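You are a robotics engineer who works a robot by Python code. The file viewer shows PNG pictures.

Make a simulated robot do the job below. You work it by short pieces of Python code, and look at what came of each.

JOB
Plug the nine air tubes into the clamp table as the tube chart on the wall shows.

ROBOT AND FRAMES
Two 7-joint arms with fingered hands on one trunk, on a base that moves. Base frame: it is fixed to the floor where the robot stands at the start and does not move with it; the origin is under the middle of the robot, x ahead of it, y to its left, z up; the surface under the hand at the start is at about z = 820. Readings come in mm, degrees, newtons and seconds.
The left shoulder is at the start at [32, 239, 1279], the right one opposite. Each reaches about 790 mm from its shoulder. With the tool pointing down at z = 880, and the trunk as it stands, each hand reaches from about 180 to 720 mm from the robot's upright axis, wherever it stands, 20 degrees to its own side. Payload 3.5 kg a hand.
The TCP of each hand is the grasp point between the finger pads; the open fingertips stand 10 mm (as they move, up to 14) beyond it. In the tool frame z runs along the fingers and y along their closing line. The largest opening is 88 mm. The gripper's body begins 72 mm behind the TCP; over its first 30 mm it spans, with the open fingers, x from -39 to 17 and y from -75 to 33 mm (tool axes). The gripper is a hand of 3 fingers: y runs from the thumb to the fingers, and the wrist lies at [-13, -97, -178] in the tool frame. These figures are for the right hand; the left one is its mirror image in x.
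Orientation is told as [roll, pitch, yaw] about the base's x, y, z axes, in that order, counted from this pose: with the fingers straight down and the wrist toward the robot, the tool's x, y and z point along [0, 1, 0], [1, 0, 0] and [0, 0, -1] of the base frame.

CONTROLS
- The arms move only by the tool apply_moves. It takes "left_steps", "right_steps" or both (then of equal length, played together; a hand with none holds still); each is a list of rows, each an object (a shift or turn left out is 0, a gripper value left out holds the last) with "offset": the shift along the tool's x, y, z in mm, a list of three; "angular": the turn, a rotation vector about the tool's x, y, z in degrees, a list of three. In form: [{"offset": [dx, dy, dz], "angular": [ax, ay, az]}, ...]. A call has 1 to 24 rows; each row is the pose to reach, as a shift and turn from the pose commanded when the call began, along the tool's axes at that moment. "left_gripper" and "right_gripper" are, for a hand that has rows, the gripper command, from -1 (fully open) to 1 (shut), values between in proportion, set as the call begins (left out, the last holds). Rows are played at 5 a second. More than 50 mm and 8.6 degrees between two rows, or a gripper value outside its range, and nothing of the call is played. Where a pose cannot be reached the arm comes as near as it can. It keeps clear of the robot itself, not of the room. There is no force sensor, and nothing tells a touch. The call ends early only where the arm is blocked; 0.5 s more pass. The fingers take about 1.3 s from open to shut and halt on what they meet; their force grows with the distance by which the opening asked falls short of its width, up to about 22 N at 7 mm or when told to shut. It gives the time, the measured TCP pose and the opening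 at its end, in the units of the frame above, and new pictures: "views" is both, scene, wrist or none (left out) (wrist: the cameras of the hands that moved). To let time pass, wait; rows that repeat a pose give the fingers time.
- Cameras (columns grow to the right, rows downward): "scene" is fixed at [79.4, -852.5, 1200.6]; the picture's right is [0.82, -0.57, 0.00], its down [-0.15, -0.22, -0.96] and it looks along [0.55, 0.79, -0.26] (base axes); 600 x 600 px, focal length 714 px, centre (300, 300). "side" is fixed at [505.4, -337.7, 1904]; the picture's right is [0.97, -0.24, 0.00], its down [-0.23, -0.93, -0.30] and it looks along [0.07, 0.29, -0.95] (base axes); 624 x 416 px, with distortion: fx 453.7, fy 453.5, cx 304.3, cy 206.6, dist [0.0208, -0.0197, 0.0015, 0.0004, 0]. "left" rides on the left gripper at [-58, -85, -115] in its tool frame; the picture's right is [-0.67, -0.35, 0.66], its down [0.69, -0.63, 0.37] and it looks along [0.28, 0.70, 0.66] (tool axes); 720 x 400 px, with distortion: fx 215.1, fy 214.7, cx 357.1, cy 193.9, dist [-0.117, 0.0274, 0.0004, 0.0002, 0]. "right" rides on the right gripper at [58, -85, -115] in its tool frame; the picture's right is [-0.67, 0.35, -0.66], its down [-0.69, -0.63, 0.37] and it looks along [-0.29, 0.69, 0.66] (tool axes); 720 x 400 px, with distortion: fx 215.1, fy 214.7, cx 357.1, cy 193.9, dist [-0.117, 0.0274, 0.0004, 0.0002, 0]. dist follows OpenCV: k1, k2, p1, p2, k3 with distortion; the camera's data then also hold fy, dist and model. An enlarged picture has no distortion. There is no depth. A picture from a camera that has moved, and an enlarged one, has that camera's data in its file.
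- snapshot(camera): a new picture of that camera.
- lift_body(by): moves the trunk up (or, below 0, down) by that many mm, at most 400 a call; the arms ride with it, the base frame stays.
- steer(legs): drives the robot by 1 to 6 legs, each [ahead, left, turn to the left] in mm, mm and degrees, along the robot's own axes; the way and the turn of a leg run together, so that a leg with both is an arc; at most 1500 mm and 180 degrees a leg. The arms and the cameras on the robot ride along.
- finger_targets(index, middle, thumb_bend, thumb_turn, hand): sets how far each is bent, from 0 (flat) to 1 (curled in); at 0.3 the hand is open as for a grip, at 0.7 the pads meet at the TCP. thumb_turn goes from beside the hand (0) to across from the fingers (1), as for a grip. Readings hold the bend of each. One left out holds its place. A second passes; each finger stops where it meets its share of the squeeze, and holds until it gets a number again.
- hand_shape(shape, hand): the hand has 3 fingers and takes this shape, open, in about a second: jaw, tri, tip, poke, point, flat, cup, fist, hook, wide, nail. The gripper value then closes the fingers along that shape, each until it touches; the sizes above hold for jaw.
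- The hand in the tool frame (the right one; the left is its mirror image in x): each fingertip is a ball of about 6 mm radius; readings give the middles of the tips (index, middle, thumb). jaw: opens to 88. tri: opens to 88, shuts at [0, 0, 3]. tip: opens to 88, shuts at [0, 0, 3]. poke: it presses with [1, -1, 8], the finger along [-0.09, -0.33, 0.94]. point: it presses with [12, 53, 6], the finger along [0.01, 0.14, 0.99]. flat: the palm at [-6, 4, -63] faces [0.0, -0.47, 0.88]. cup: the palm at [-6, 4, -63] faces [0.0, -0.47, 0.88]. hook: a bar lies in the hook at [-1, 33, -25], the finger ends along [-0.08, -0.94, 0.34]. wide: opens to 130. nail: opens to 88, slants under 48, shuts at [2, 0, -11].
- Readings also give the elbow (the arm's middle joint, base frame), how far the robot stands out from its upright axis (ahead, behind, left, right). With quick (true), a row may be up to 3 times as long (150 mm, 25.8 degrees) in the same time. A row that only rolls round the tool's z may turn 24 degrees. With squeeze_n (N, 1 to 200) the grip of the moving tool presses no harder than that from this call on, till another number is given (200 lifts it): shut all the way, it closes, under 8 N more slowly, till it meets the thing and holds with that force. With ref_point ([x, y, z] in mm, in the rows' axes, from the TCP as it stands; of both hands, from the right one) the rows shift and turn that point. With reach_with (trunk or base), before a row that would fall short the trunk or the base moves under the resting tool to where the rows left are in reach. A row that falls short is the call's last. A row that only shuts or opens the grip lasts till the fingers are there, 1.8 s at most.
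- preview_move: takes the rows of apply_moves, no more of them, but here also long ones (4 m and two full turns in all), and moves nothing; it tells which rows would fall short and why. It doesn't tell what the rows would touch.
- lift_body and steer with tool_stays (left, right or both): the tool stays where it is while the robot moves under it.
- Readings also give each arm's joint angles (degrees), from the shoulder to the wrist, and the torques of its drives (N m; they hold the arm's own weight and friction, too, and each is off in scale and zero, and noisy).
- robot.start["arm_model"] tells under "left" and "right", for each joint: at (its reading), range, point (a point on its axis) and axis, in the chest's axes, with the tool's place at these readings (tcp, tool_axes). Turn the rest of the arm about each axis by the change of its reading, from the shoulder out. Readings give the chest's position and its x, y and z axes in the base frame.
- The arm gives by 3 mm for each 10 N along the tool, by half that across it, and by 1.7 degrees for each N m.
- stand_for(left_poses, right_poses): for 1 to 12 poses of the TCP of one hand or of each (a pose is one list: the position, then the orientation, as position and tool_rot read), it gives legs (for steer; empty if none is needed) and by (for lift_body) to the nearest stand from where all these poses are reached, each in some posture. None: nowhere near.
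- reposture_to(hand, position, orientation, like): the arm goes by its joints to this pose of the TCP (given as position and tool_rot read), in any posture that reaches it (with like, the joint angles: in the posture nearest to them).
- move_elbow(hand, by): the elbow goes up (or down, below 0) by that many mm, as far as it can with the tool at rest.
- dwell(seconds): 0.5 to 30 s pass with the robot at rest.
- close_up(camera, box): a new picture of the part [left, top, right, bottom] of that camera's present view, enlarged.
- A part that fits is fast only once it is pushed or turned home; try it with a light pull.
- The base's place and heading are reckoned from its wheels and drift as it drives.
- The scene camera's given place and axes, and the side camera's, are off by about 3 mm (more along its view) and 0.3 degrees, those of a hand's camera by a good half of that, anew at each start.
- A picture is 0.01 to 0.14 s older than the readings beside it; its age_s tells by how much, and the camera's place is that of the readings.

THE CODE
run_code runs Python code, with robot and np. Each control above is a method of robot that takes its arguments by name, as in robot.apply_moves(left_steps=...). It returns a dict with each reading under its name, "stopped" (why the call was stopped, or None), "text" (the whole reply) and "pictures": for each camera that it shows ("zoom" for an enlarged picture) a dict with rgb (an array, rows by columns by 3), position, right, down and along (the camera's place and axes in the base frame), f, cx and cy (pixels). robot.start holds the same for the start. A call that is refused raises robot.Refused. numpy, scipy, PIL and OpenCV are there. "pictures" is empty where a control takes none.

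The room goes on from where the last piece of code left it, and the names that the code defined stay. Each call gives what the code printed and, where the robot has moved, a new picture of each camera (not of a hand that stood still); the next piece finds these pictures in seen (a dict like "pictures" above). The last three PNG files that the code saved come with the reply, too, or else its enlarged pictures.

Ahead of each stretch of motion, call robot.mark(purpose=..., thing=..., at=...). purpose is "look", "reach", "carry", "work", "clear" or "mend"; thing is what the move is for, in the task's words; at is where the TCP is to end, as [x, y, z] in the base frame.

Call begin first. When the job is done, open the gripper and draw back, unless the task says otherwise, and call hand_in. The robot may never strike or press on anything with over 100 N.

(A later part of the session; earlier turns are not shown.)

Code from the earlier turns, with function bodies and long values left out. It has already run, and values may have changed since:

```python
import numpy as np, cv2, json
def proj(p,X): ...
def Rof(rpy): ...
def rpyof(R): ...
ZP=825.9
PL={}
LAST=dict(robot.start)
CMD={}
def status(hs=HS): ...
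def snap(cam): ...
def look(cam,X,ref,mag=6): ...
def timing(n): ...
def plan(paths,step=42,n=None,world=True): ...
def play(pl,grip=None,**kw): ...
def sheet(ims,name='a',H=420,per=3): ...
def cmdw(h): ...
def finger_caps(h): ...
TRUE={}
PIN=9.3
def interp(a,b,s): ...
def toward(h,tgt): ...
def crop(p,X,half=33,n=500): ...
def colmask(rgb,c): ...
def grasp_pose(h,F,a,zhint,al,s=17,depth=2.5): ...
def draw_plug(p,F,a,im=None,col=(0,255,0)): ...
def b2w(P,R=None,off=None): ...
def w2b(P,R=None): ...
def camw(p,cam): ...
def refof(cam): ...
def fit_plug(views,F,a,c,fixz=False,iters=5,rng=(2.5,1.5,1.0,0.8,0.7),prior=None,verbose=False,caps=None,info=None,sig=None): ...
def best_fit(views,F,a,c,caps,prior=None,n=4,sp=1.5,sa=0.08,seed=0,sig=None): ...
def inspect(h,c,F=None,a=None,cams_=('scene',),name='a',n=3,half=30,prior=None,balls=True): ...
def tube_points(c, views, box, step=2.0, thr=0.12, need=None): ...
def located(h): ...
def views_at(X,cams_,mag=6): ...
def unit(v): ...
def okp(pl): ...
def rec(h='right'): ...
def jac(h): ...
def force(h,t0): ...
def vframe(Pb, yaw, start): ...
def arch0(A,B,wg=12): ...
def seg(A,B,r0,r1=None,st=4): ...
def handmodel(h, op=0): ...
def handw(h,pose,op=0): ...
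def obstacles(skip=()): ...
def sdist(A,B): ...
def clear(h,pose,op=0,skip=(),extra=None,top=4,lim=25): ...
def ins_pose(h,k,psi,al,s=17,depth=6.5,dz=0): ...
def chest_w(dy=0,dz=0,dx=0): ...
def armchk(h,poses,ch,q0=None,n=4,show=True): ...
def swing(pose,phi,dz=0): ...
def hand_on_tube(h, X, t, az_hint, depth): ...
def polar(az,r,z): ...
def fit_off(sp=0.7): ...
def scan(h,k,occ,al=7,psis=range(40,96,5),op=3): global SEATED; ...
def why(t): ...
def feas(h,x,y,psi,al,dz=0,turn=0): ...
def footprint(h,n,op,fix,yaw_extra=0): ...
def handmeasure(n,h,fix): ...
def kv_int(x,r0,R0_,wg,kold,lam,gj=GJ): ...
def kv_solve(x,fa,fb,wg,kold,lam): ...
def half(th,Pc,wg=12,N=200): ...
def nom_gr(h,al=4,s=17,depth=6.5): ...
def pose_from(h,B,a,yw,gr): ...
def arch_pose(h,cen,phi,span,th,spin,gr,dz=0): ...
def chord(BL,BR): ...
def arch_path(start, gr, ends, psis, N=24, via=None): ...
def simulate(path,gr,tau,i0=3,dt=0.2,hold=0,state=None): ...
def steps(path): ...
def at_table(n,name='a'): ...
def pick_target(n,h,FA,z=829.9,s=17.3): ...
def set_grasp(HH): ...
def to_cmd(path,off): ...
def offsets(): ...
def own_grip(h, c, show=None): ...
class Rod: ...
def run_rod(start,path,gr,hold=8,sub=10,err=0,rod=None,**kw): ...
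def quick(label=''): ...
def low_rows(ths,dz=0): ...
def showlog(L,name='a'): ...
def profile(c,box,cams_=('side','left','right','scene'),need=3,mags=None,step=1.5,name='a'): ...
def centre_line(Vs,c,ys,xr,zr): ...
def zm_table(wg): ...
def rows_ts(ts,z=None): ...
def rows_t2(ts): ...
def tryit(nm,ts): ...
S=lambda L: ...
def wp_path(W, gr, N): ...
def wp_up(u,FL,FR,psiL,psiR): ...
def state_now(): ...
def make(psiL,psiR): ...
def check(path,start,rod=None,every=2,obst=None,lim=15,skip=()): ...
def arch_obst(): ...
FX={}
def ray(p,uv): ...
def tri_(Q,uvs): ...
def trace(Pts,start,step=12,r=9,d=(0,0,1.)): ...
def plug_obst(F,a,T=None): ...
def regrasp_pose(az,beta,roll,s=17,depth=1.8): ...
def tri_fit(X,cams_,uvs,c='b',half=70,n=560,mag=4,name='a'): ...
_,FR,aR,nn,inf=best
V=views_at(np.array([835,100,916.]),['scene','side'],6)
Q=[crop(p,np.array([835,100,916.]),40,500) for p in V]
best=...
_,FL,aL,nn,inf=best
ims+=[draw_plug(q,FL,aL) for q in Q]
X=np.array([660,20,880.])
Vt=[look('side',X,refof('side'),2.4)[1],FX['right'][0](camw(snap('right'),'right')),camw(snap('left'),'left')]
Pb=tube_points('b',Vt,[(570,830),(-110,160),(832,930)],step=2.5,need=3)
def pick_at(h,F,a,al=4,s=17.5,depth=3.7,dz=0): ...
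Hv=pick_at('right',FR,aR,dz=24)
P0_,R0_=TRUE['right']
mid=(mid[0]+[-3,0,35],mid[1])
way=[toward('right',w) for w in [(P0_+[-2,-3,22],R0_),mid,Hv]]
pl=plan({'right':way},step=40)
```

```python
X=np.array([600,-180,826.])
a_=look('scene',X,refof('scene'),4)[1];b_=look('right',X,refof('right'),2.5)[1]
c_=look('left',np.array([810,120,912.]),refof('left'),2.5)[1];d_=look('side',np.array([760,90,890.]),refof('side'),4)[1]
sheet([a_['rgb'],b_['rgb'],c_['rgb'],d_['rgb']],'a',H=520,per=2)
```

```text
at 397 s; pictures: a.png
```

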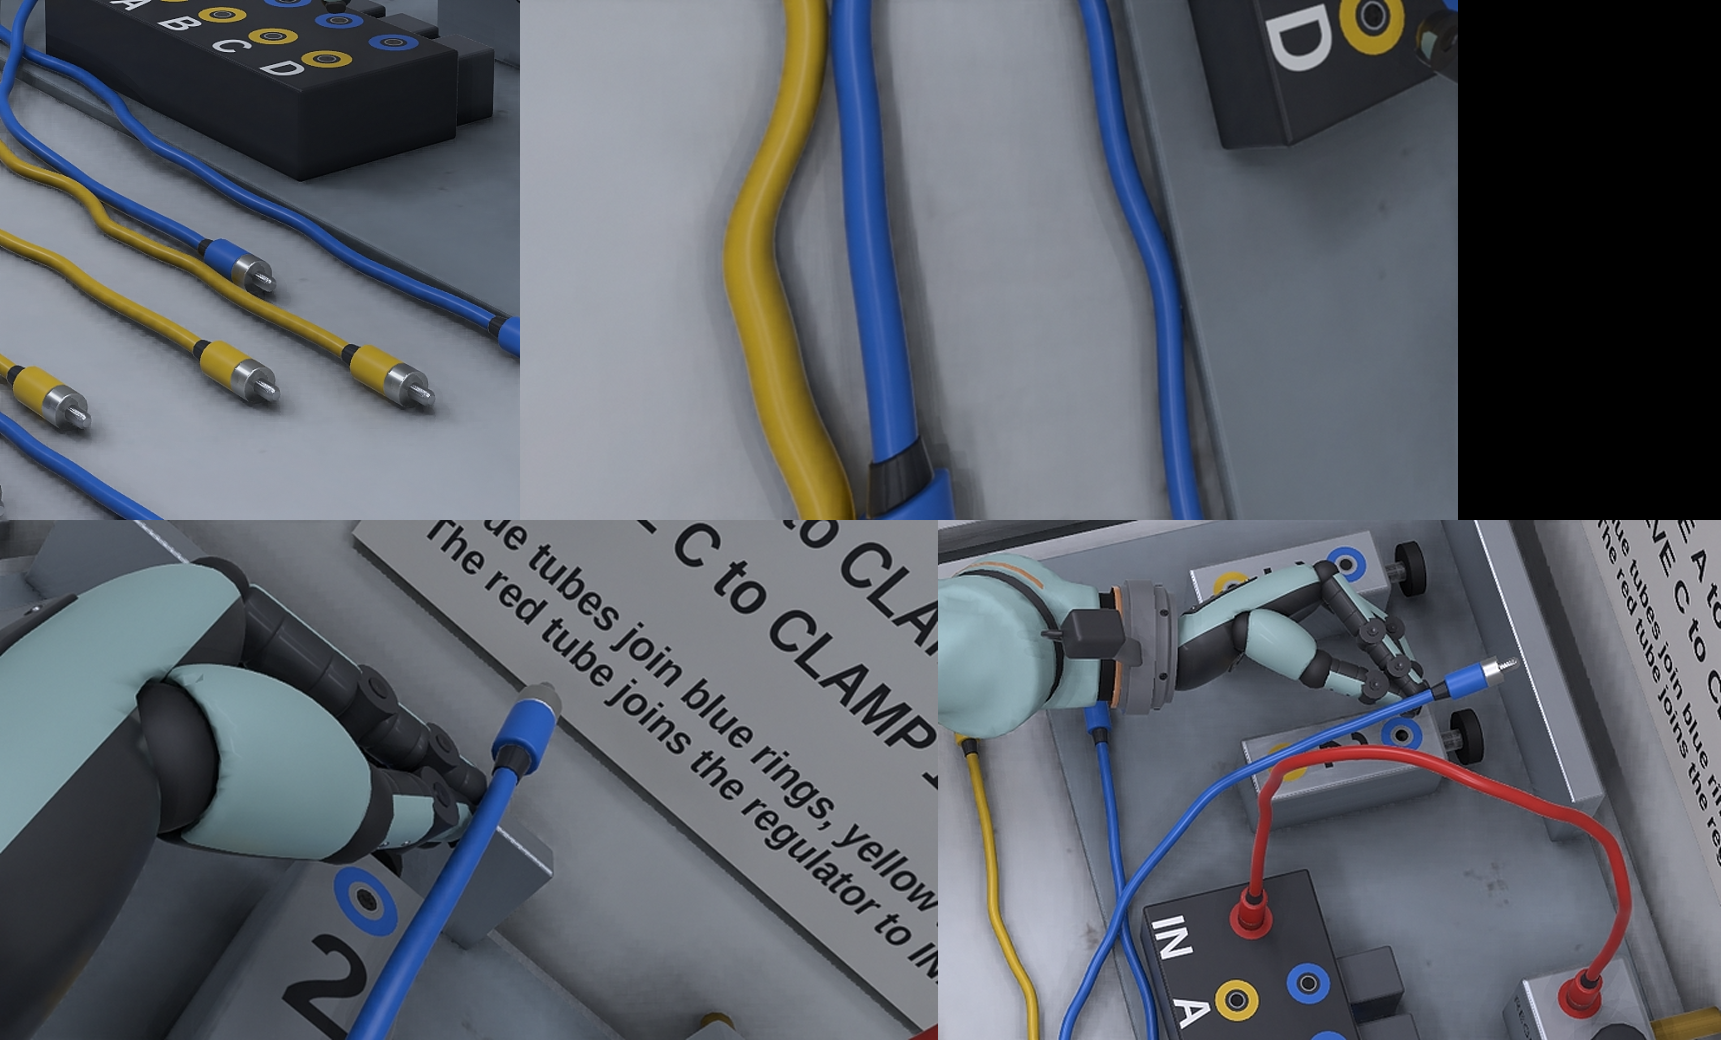

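```python
X=np.array([597,-185,826.]);p=look('scene',X,refof('scene'),6)[1]
best=None
def onplane(p,uv,z):
    o,d=ray(p,uv);return o+d*(z-o[2])/d[2]
m=cv2.GaussianBlur(colmask(p['rgb'],'b'),(0,0),1.0)
for x0 in (590,596,602):
  for y0 in (-200,-192,-184,-176):
    try:
        inf={};F,a=fit_plug([p],np.array([x0,y0,ZP]),np.array([0,1,0.]),'b',fixz=True,info=inf);sc_=np.exp(-(inf['res']/0.2)**2).sum()
        if best is None or sc_>best[0]: best=(sc_,F,a)
    except Exception as e: pass
print(best);_,FR,aR=best
def topview(p,cen,z,half=60,s=0.2):
    N=int(2*half/s);xs=cen[0]+(N/2-np.arange(N))*s;ys=cen[1]+(N/2-np.arange(N))*s;G=np.stack(np.meshgrid(xs,ys,indexing='ij'),-1).reshape(-1,2)
    uv=proj(p,np.c_[G,np.full(len(G),z)]).reshape(N,N,2).astype(np.float32);return cv2.remap(p['rgb'],uv[...,0],uv[...,1],cv2.INTER_LINEAR),xs,ys
im,xs,ys=topview(p,FR+17*aR,822.5);my=colmask(im,'y')>0.12
for y in FR[1]+np.array([-10,0,8,17,26,40]):
    j=np.argmin(abs(ys-y));x=xs[my[:,j]];x=x[x>565];print('y %.0f yellow x'%y,(x.min().round(1),x.max().round(1)) if len(x) else None)
sheet([draw_plug(crop(p,FR+15*aR,40,600),FR,aR),im],'a',H=600)
```

```text
(np.float64(21.035742057549896), array([ 589.8, -192. ,  825.9]), array([0.02, 1.  , 0.  ]))
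y -202 yellow x (np.float64(575.6), np.float64(583.8))
y -192 yellow x (np.float64(575.6), np.float64(583.4))
y -184 yellow x (np.float64(576.4), np.float64(585.4))
y -175 yellow x (np.float64(577.4), np.float64(584.6))
y -166 yellow x (np.float64(578.0), np.float64(585.8))
y -152 yellow x (np.float64(576.2), np.float64(585.6))
at 399 s; pictures: a.png
```

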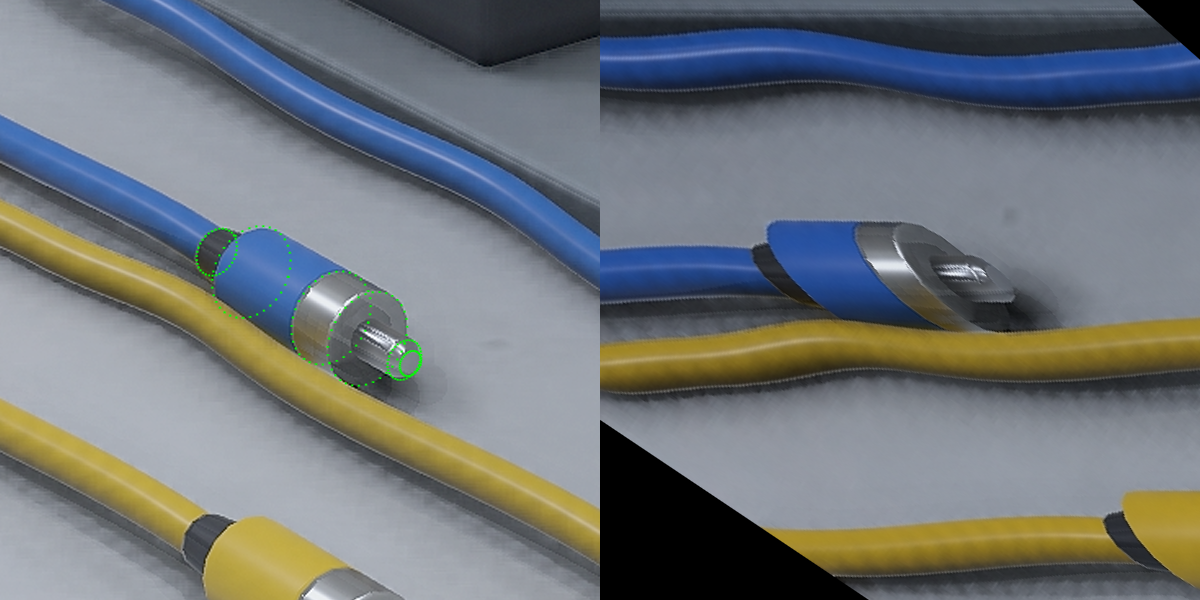

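```python
PL[5,'right']=(FR,aR)
Rp=Rof([-4,0,5]);Hv=(np.array([593.5,FR[1]+17.5,857.]),Rp)
way=[toward('right',w) for w in [(np.array([640,-140,900.]),Rof([-4,0,20])),(Hv[0]+[4,2,14],Rp),Hv]]
pl=plan({'right':way},step=38);print(len(pl['right']),okp(pl)[1])
robot.mark(purpose='mend',thing='pick the blue tube plug off the table',at=[float(v) for v in pl['right'][-1][0]])
play(pl,grip={'right':0.55});status(['right'])
FX['right']=located('right');print(FX['right'][1],TRUE['right'][0],LAST['right_fingertips'])
F2,a2,im=handmeasure(5,'right',FX['right'][0])
p=FX['right'][0](look('right',F2+17*a2,refof('right'),2.5)[1]);tv,xs,ys=topview(p,F2+17*a2,822.5)
sheet([im,tv],'a',H=600)
```

```text
7 every row is in reach
t 403.7 stopped None base [159.8, -41.2, -0.0] chest [157.3, -42.5, 1208.1]
  right [593.0, -174.9, 858.0] [-4.1, 0.0, 5.1] open 21.9 q [77.1, 50.6, -100.9, 119.6, 50.1, -82.3, 125.1] elbow [472.0, -431.8, 1180.5] cmd [ 591.92 -173.41  857.01] [-4.17 -0.12  5.22]
7 [ 593.06 -174.51  857.59] [[5.0, 16.3, 3.4], [-9.4, 16.3, 2.9], [0.5, -15.6, 2.0]]
   n [38] med 0.09 off [-0.  0.]
5 right hand-cam minus known [ 0.24  0.31 -0.  ] yaw -0.9 vs -1.2
at 416 s; pictures: scene, right, side, a.png
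```

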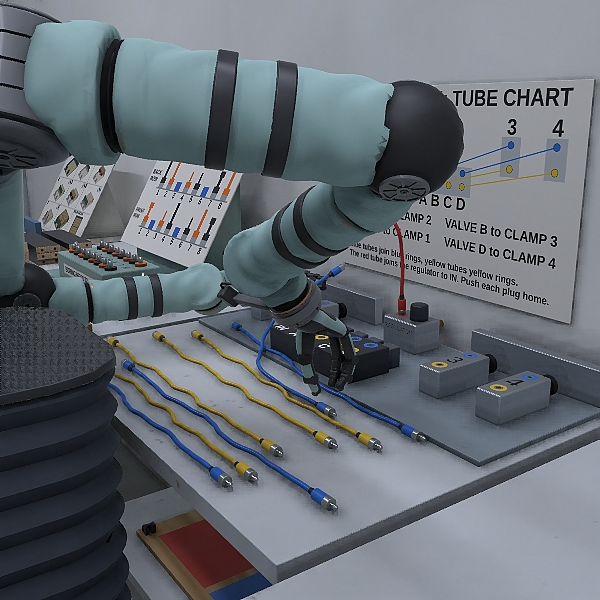

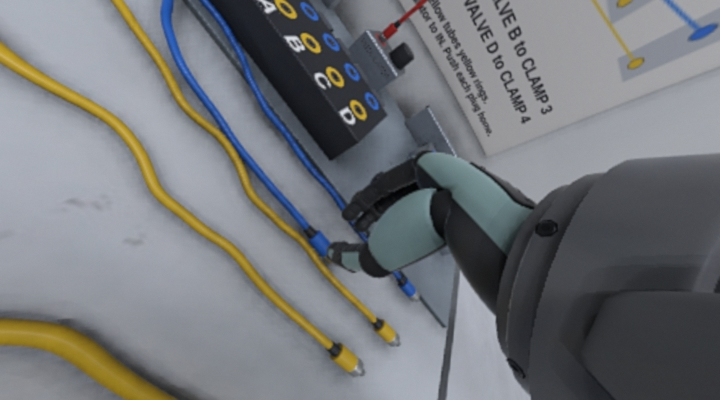

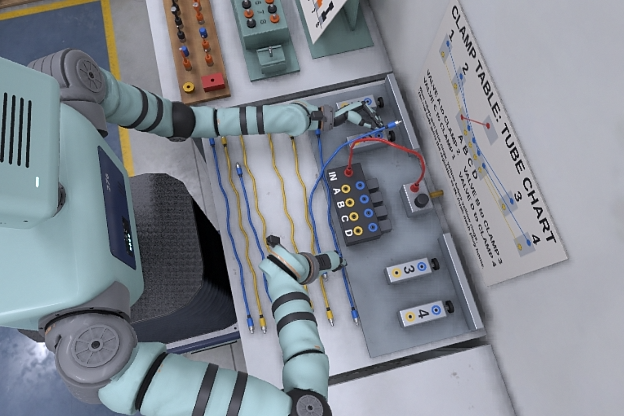

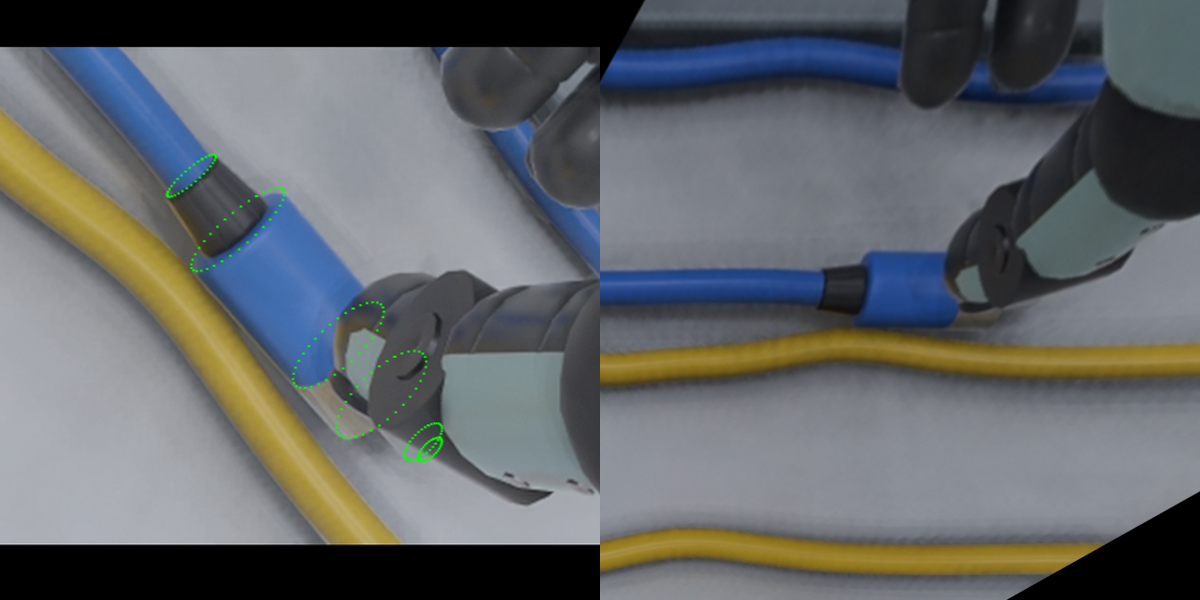

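```python
y_=F2[1]+17.8
seq=[(np.array([x,y_+dy,z]),Rof([-4,0,yw])) for x,dy,z,yw in ((593,0,846,5),(593,0,837,5),(596,0,836.3,5),(600,0.2,835.5,5.5),(603.5,0.4,833.5,6),(605.7,0.6,831.2,6.5),(606,0.7,829.6,6.5))]
pl={'right':[w2b(*toward('right',w)) for w in seq]}
t0R=np.array(LAST['right_joint torques'])
play(pl);rec('right');print(force('right',t0R))
FX['right']=located('right');print(FX['right'][1],TRUE['right'][0],LAST['right_fingertips'])
P,R=TRUE['right'];PL[5,'right']=(np.array([603+2.5,y_-17.3,ZP]),unit(np.array([-0.14,1,0.])))
F3,a3,im=handmeasure(5,'right',FX['right'][0]);print(F3,R.T@(F3+17.5*a3-P))
sheet([im,crop(look('scene',P,refof('scene'),6)[1],P,35,560)['rgb']],'a',H=560)
```

```text
t 419.4 err [0.  0.2 0.7] rot [-4.1, 0.2, 6.5] tq [9.62, 4.23, 3.32, 0.19, -0.21, -0.11, 0.05] open 22.2
[-0.2 -0.4  0.2]
6 [ 605.39 -172.56  830.4 ] [[5.2, 15.0, 3.2], [-9.4, 16.3, 2.9], [0.3, -17.0, 1.4]]
   n [28] med 0.04 off [-0.  0.]
5 right hand-cam minus known [-1.14 -0.86 -0.  ] yaw 7.1 vs 8.0
[ 604.1  -192.09  825.9 ] [-1.44 -3.65  4.63]
at 429 s; pictures: scene, right, side, a.png
```

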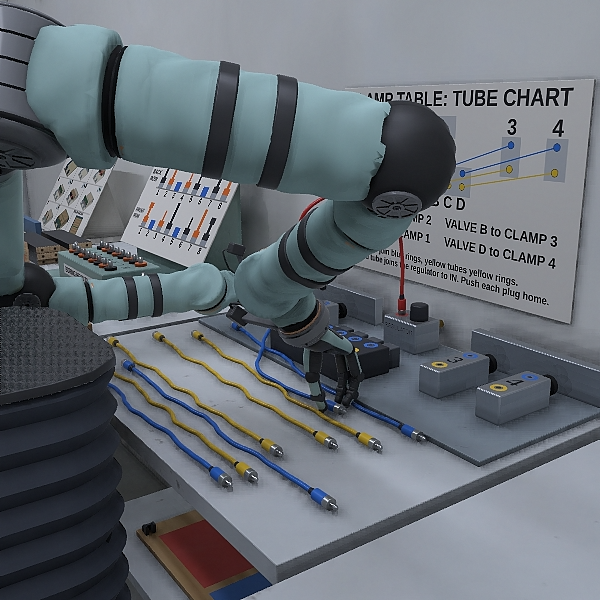

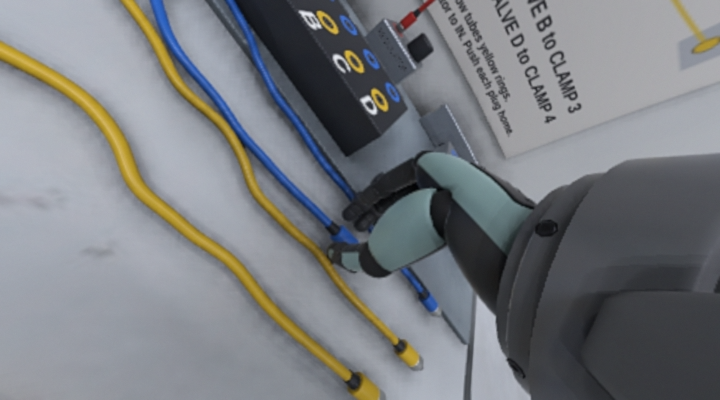

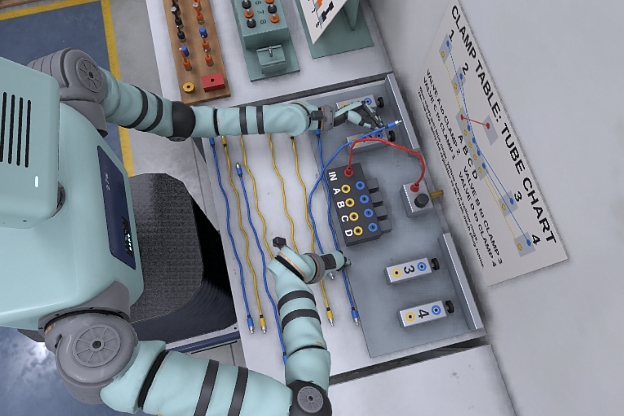

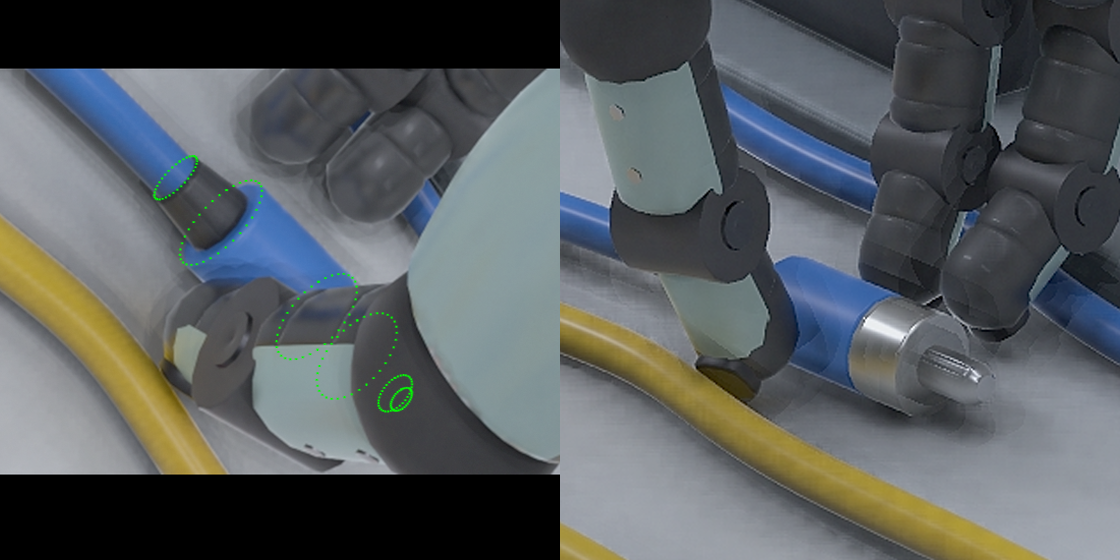

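```python
def squeeze(hs,n,rows=1):
    r=play({h:[CMD[h]]*rows for h in hs},grip={h:1 for h in hs},squeeze_n=n)
    for h in hs: print(' squeeze',n,h,'open',LAST[h+'_opening'],'tips',LAST[h+'_fingertips'],'pos',LAST[h+'_position'],[ (k,LAST[k]) for k in LAST if 'bend' in k and h in k],r['text'].split('\n')[0][:150])
squeeze(['right'],6)
F,a=inspect('right','b',F3+[2.5,0,0],a3,name='a',n=2)
squeeze(['right'],14,2)
F,a=inspect('right','b',F,a,name='b',n=2)
```

```text
squeeze 6 right open 7.9 tips [[5.4, 8.4, 4.1], [-8.7, 10.4, 2.9], [0.1, -12.9, 2.9]] pos [606.3, -172.1, 830.8] [('right_bend', [0.67, 0.66, 0.66, 1.0])] time_s: 432.2
  pnp right 6 d [ 0.15 -0.66  0.41  0.01 -0.   -0.03] rms 0.22
  right score 46/52 {'right': 26, 'scene': 26} off [ 0.11 -0.06 -0.1   0.1 ] sd [0.22 0.25 0.21 0.29 0.3 ]
    F [ 607.12 -191.38  826.03] a [-0.12  0.99 -0.01] | s at TCP 18.7 yz [-1.32  4.3 ] alpha 3.4 side -0.7
 squeeze 14 right open 6.6 tips [[4.2, 8.3, 2.8], [-9.5, 8.6, 3.4], [0.1, -12.9, 2.9]] pos [605.9, -172.0, 830.7] [('right_bend', [0.69, 0.68, 0.66, 1.0])] time_s: 442.6
  pnp right 6 d [-0.09  0.59 -0.65  0.    0.01 -0.01] rms 0.45
  right score 46/50 {'right': 26, 'scene': 24} off [ 0.06 -0.03 -0.06  0.05] sd [0.23 0.32 0.22 0.4  0.42]
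    F [ 607.83 -191.2   825.78] a [-0.14  0.99 -0.01] | s at TCP 19.0 yz [-1.12  4.21] alpha 3.4 side -1.9
at 451 s; pictures: scene, right, side, a.png, b.png
```

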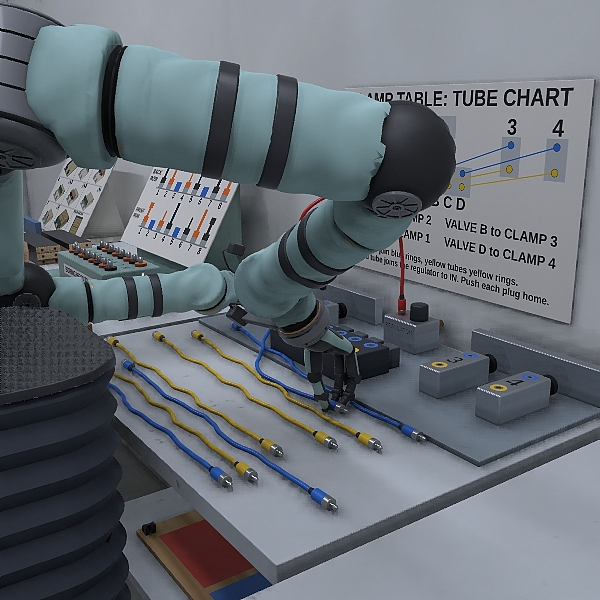

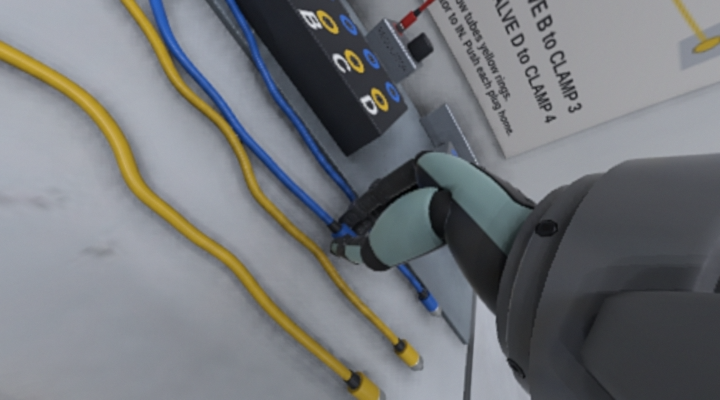

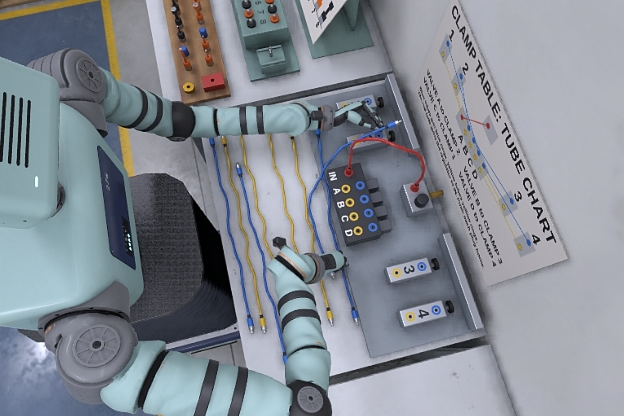

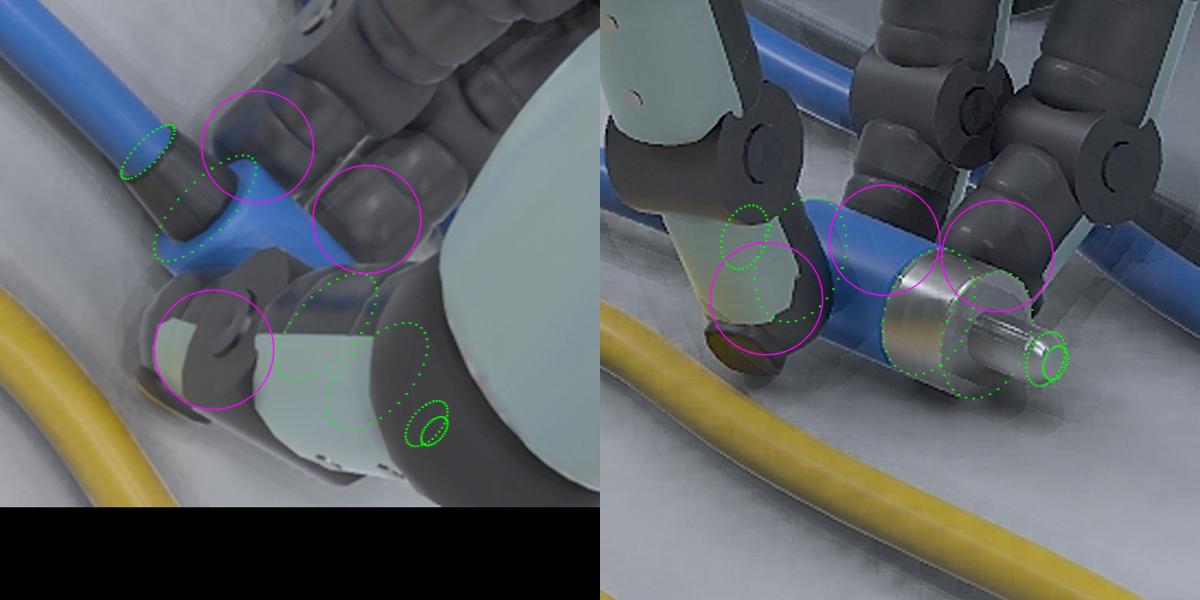

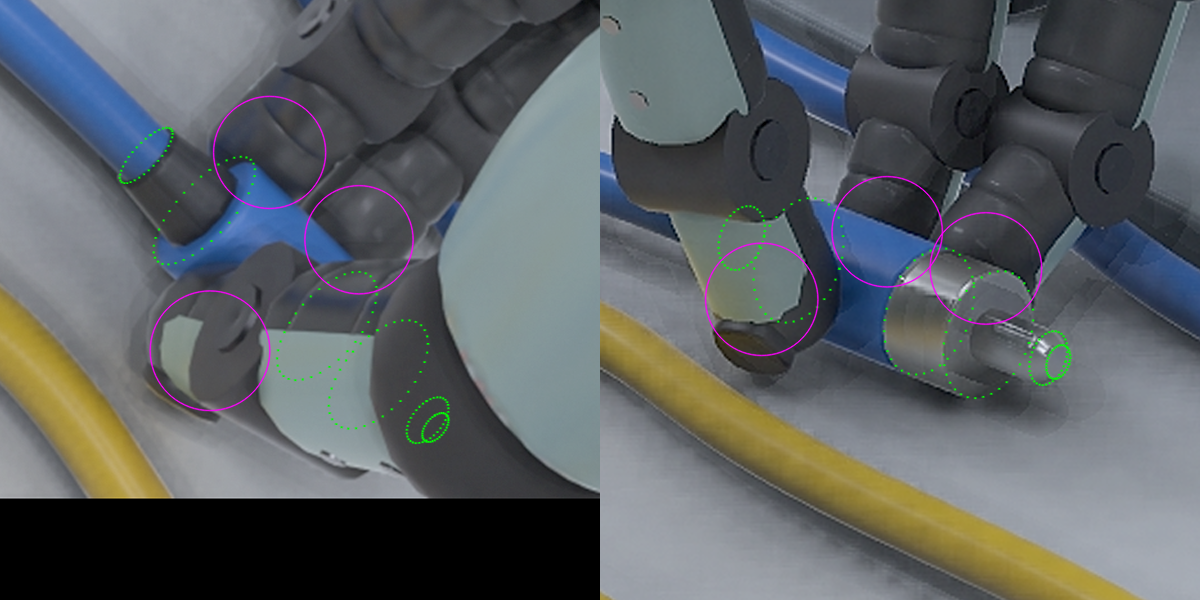

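```python
squeeze(['right'],20,2)
F,a=inspect('right','b',F,a,name='a',n=2)
print(LAST['text'][:1500] if 'text' in LAST else '')
```

```text
squeeze 20 right open 6.3 tips [[2.3, 8.1, 3.0], [-9.0, 7.5, 4.0], [0.1, -10.7, 1.9]] pos [605.9, -171.9, 830.6] [('right_bend', [0.68, 0.68, 0.66, 1.0])] time_s: 453.6
  pnp right 6 d [-0.3   0.   -0.09 -0.02  0.   -0.01] rms 0.9
  right score 43/48 {'right': 23, 'scene': 25} off [-0.06  0.03  0.04 -0.06] sd [0.23 0.32 0.22 0.4  0.42]
    F [ 607.86 -191.38  825.78] a [-0.15  0.99 -0.01] | s at TCP 18.7 yz [-0.63  4.72] alpha 3.7 side -2.0
time_s: 453.6
left_position: [802.4, 118.8, 904.9]
left_tool_rot: [-85.9, 0.4, 39.8]
left_opening: 0.3
left_shape: jaw
left_bend: [0.7, 0.71, 0.7, 1.0]
left_fingertips: [[-5.6, 2.5, 3.7], [9.3, 0.4, 3.6], [1.0, -1.8, 3.4]]
left_joint angles: [24.2, 10.5, -7.0, 72.5, 52.9, -5.0, 50.3]
left_joint torques: [10.12, 2.13, 1.79, 4.61, 0.0, 0.37, 0.04]
left_elbow: [329.8, 241.1, 938.5]
right_position: [605.9, -171.9, 830.6]
right_tool_rot: [-4.1, 0.3, 6.5]
right_opening: 6.3
right_shape: jaw
right_bend: [0.68, 0.68, 0.66, 1.0]
right_fingertips: [[2.3, 8.1, 3.0], [-9.0, 7.5, 4.0], [0.1, -10.7, 1.9]]
right_joint angles: [75.2, 47.8, -102.3, 113.2, 46.0, -76.7, 122.1]
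right_joint torques: [10.12, 3.91, 3.2, 0.36, -0.19, -0.21, 0.09]
right_elbow: [474.4, -423.3, 1165.4]
right joints allow a turn about the tool's z of: [50.0, -350.0]
trunk travel left (down, up): [-284.0, 170.0]
robot x, y, heading: [159.8, -41.2, -0.0]
stands out: [658.0, 262.0, 340.0, 454.0]
chest position: [156.3, -42.7, 1208.8]
chest axes: [[0.9967, 0.0014, -0.0807], [-0.0014, 1.0, 0.0], [0.0807, 0.0001, 0.9967]]
at 462 s; pictures: scene, side, a.png
```

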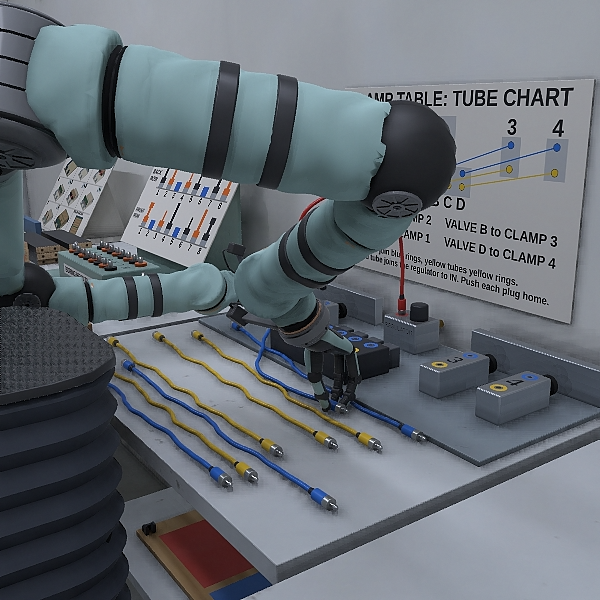

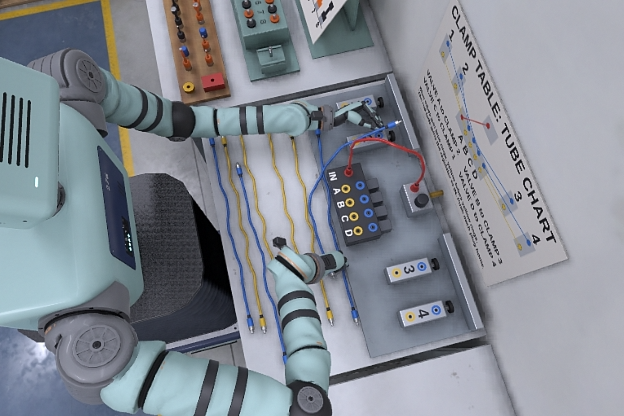

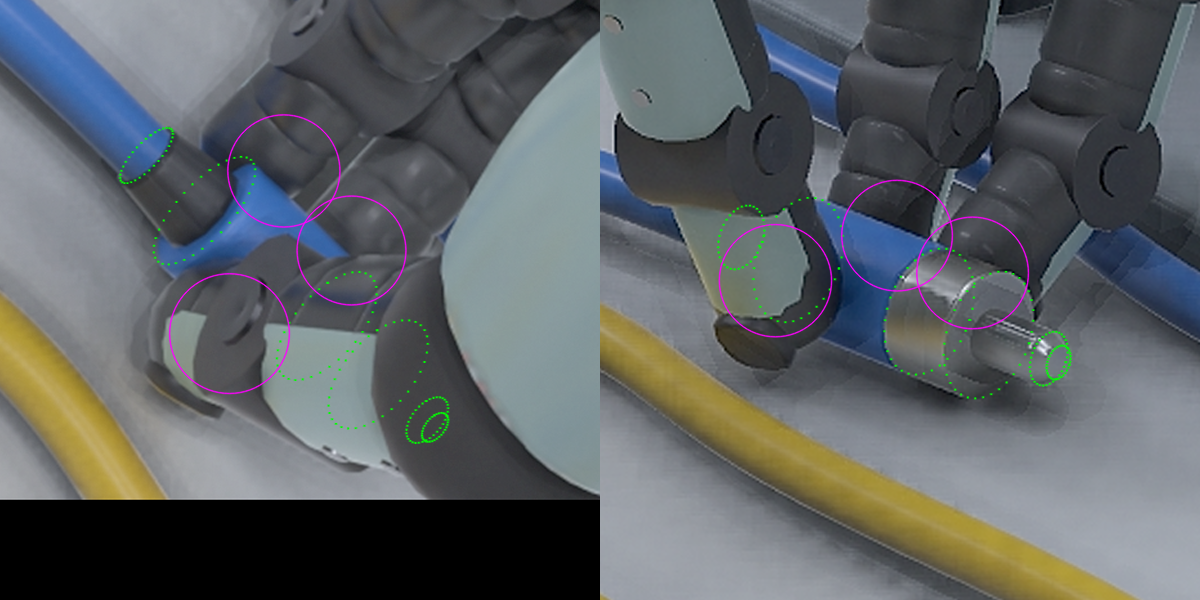

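```python
PR,RR=cmdw('right');PLw,RL=cmdw('left');print(PLw,rpyof(RL))
N=12;tm=timing(N);pl={'left':[],'right':[]}
for u in tm:
    zr=PR[2]+10*min(1,u*6)
    pl['right'].append(w2b(np.array([PR[0]+(612-PR[0])*u,PR[1]+(-330-PR[1])*u,zr]),Rof([-4,0,6.5*(1-u)])))
    ux=u**1.25
    pl['left'].append(w2b(np.array([PLw[0]+(688-PLw[0])*ux,PLw[1]+(112-PLw[1])*ux+10*np.sin(np.pi*u),PLw[2]-22*max(0,(ux-0.6)/0.4)]),Rof([-86,0,40+32*ux])))
print(steps(pl),okp(pl)[1])
for p in pl['left'][1::2]: print(p[0].round(0),clear('left',b2w(*p),op=0,top=2))
```

```text
[805.15 117.71 903.62] [-85.91   0.    39.87]
{'left': (np.float64(14.9), np.float64(3.6)), 'right': (np.float64(15.7), np.float64(0.6))} left hand would fall short: row 11, 12 (row 11: joint 7 at its end (1 is at the shoulder); short by 11.0 mm and 3.0 degrees; another posture of the arm reaches the last pose; with reach_with the robot looks for a place from which the rows are in reach)
[793. 123. 904.] [(19.2, 'palm', 'clamp1'), (20.1, 'middle', 'clamp1')]
[774. 126. 904.] [(19.0, 'palm', 'clamp1'), (19.7, 'middle', 'clamp1')]
[752. 126. 904.] [(21.1, 'middle', 'clamp2'), (21.3, 'middle', 'clamp1')]
[728. 123. 902.] [(18.4, 'middle', 'clamp2')]
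[702. 117. 889.] [(13.8, 'middle', 'clamp2'), (20.9, 'wrist', 'table')]
[687. 113. 882.] [(13.6, 'wrist', 'table'), (22.4, 'flange', 'table')]
at 464 s; pictures: scene, side
```

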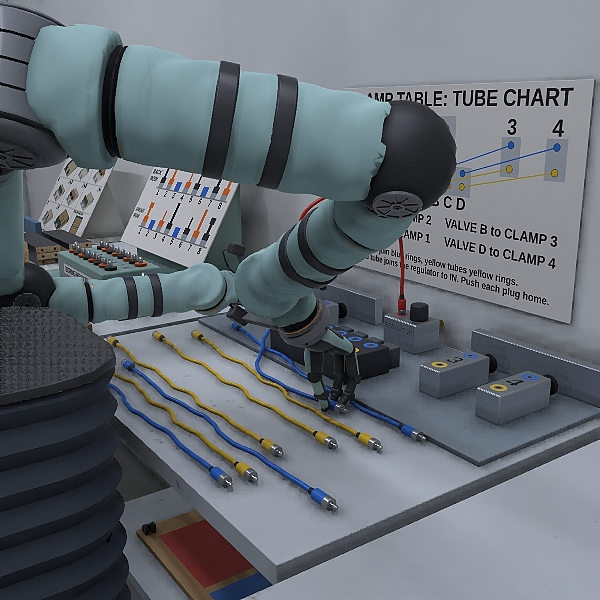

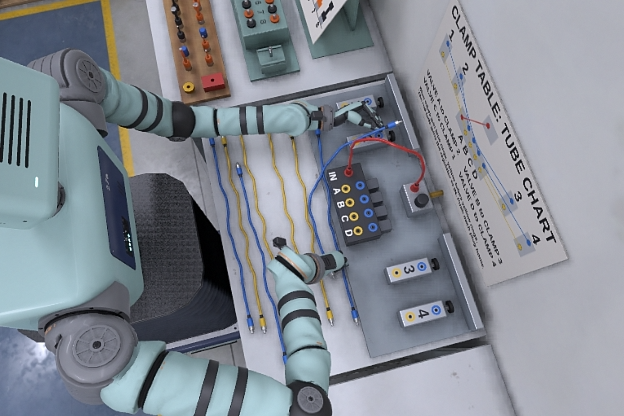

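```python
pl={'left':[],'right':[]}
for u in tm:
    zr=PR[2]+10*min(1,u*6)
    pl['right'].append(w2b(np.array([PR[0]+(612-PR[0])*u,PR[1]+(-330-PR[1])*u,zr]),Rof([-4,0,6.5*(1-u)])))
    ux=u**1.25
    pl['left'].append(w2b(np.array([PLw[0]+(690-PLw[0])*ux,PLw[1]+(110-PLw[1])*ux+8*np.sin(np.pi*u),PLw[2]-14*max(0,(ux-0.6)/0.4)]),Rof([-86,0,40+15*ux])))
ok,t=okp(pl);print(t)
if ok:
    robot.mark(purpose='mend',thing='draw the blue tube straight and lay its loose end down',at=[float(v) for v in pl['right'][-1][0]])
    play(pl);status()
    inspect('right','b',name='a',n=2)
```

```text
every row is in reach
t 471.5 stopped None base [159.8, -41.2, -0.0] chest [157.0, -43.0, 1207.8]
  left [688.1, 110.1, 890.8] [-85.8, 0.1, 55.4] open 0.3 q [0.9, -0.7, -11.1, 96.8, -61.1, -17.5, 155.9] elbow [203.6, 192.2, 901.9] cmd [688.83 110.79 890.12] [-86.    -0.    55.11]
  right [611.2, -328.9, 839.9] [-3.7, 0.2, 0.0] open 5.9 q [71.9, 71.5, -104.6, 115.4, 36.4, -57.7, 112.4] elbow [398.6, -515.5, 1205.8] cmd [ 611.68 -329.36  839.02] [-4.    0.    0.11]
  pnp right 4 d [-0.3   0.39 -0.67 -0.   -0.01  0.01] rms 0.25
  right score 41/44 {'right': 20, 'scene': 24} off [-0.01  0.    0.01 -0.01] sd [0.22 0.39 0.24 0.51 0.55]
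    F [ 611.14 -348.15  832.34] a [-0.02  1.    0.03] | s at TCP 18.6 yz [-0.36  5.8 ] alpha 5.5 side -1.0
at 476 s; pictures: scene, right, left, side, a.png
```

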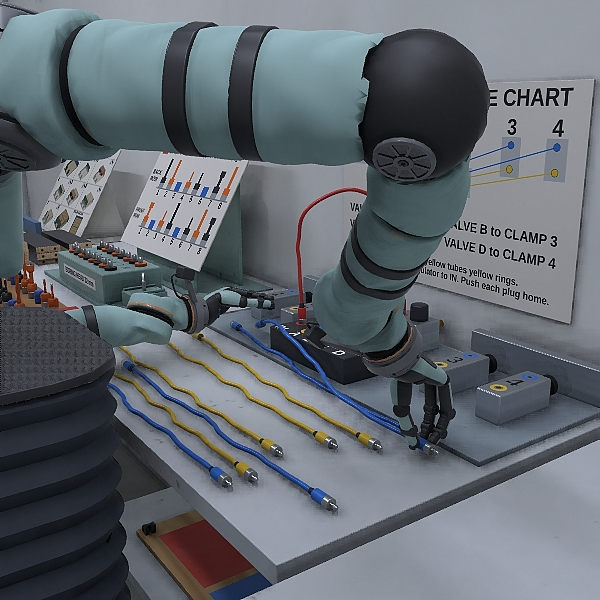

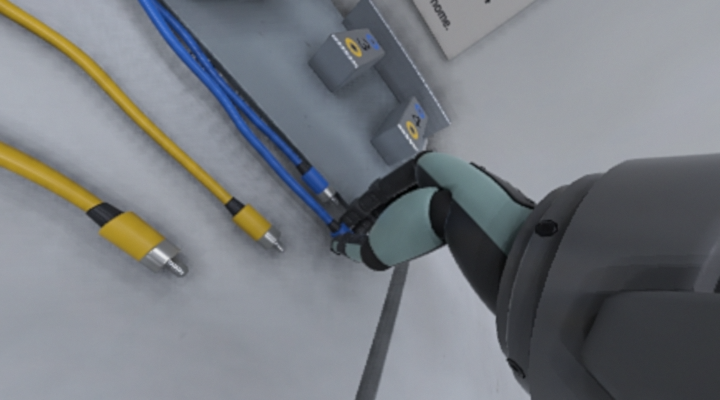

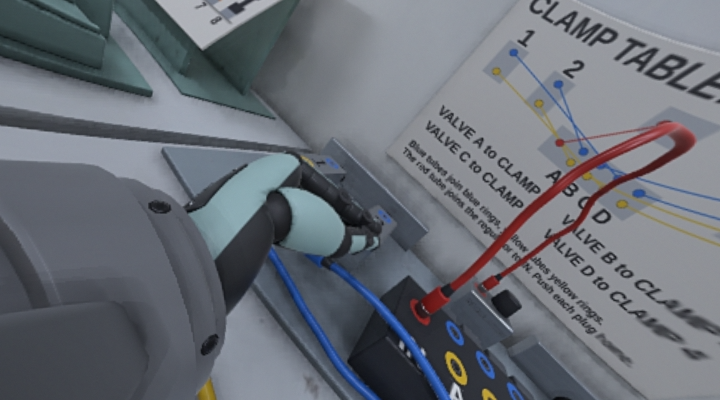

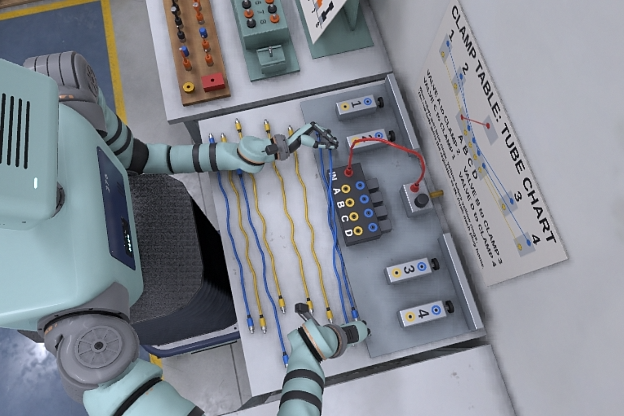

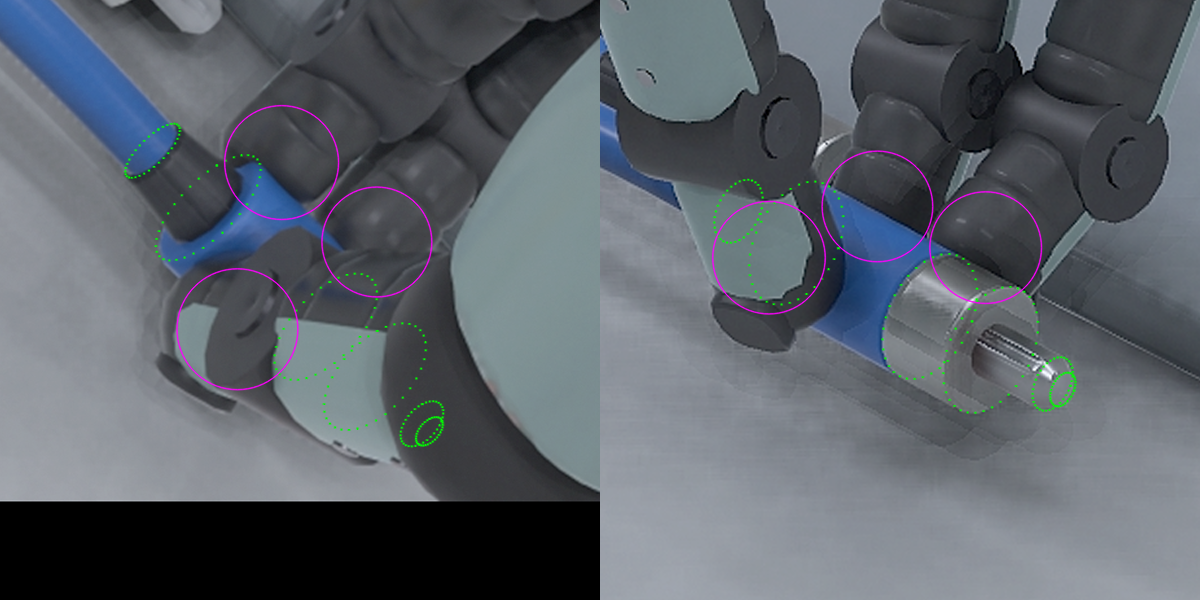

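```python
X=np.array([685,130,835.])
p=look('scene',X,refof('scene'),6)[1];q=look('side',np.array([660,60,840.]),refof('side'),4)[1];l=look('left',np.array([675,90,840.]),refof('left'),2)[1]
s2=look('scene',np.array([650,-60,845.]),refof('scene'),3)[1]
sheet([p['rgb'],q['rgb'],l['rgb'],s2['rgb']],'a',H=560,per=2)
```

```text
at 480 s; pictures: a.png
```

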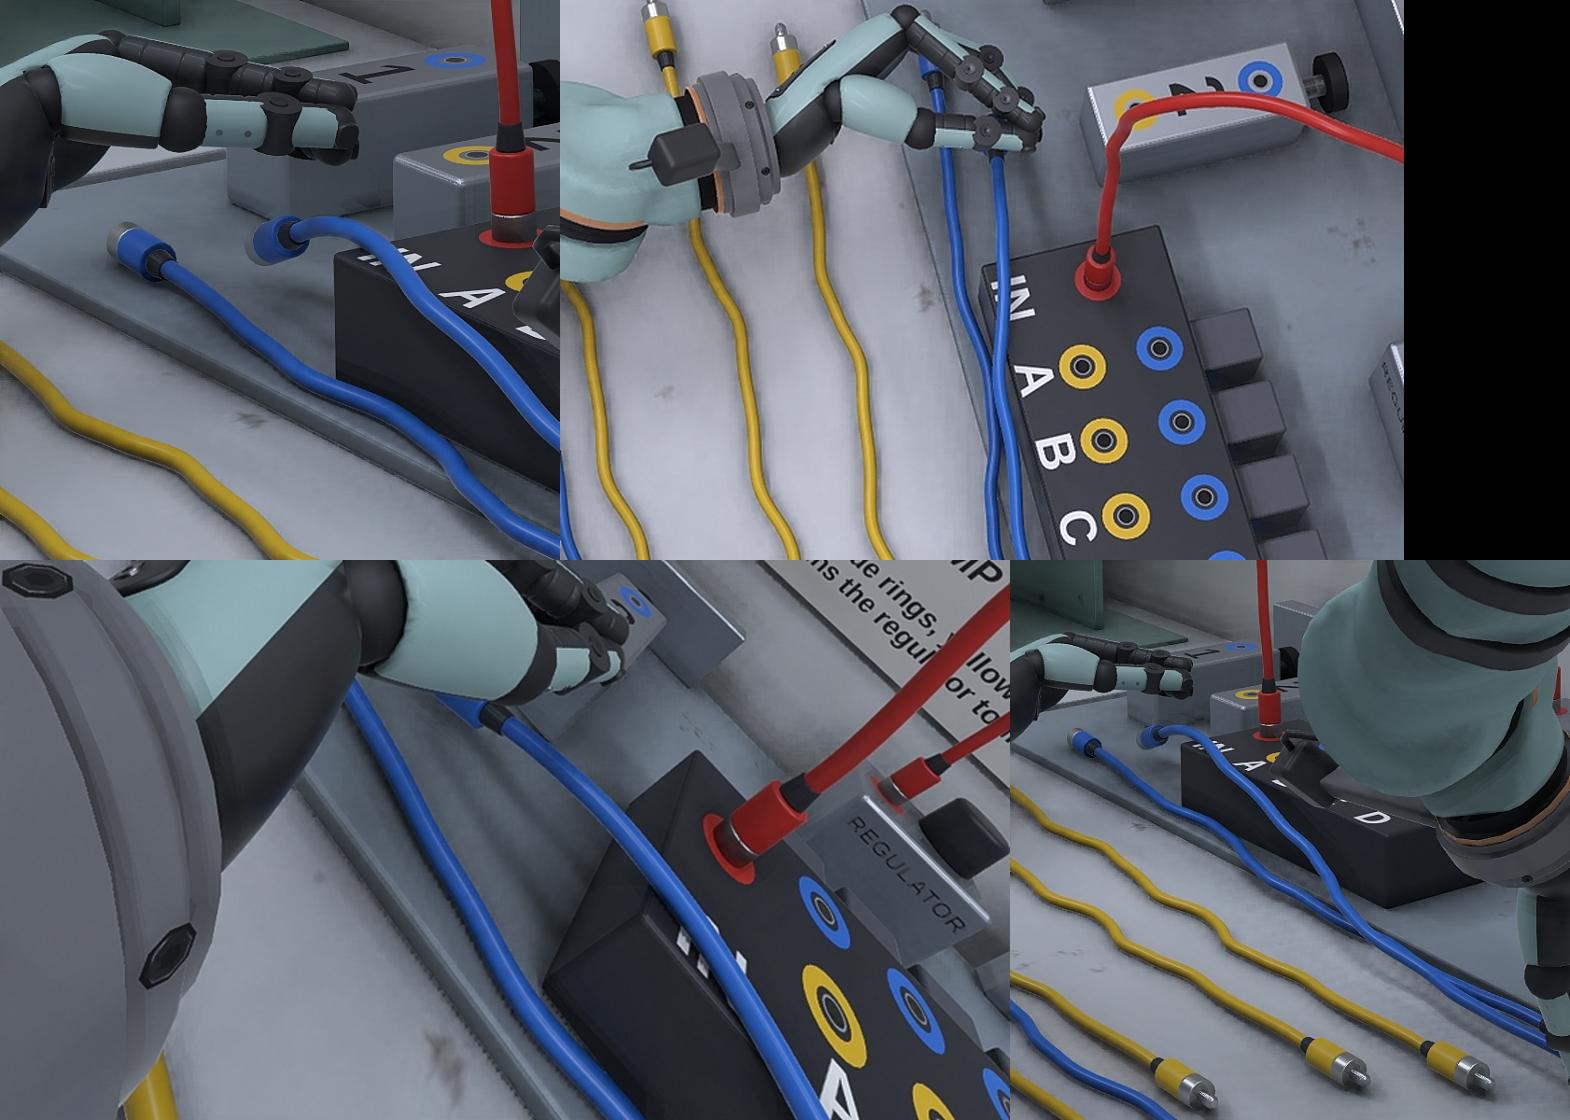

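```python
FX['left']=located('left');print(FX['left'][1],TRUE['left'][0])
l=FX['left'][0](look('left',np.array([685,120,850.]),refof('left'),4)[1])
Vs=[p,l]
best=None
for y0 in (120,135,150):
    o_,d_=ray(p,(296,254));B0=o_+d_*(y0-26-o_[1])/d_[1]
    a0=unit(np.array([-0.25,-0.9,0.35]));F0=B0-26*a0
    try:
        r_=best_fit(Vs,F0,a0,'b',finger_caps('left'),n=3,sig=[0.2,0.3]);print(y0,r_[0],r_[3],r_[1],r_[2])
        if best is None or r_[0]>best[0]: best=r_
    except Exception as e: print(y0,e)
_,FL,aL,nn,inf=best;print(FL,aL,FL-PIN*aL,np.sqrt(np.diag(inf['cov']))[:5])
sheet([draw_plug(crop(v,FL+15*aL,35,560),FL,aL) for v in Vs],'a',H=560)
```

```text
7 [689.07 110.09 889.79]
120 38.193042085931694 49 [672.92 118.07 851.36] [-0.22 -0.9   0.37]
135 50.60426741030451 59 [686.26 140.44 843.09] [-0.2  -0.9   0.38]
150 49.4166614563993 59 [686.23 140.38 843.11] [-0.2  -0.9   0.38]
[686.26 140.44 843.09] [-0.2  -0.9   0.38] [688.1  148.86 839.58] [0.29 0.32 0.24 0.13 0.12]
at 489 s; pictures: a.png
```

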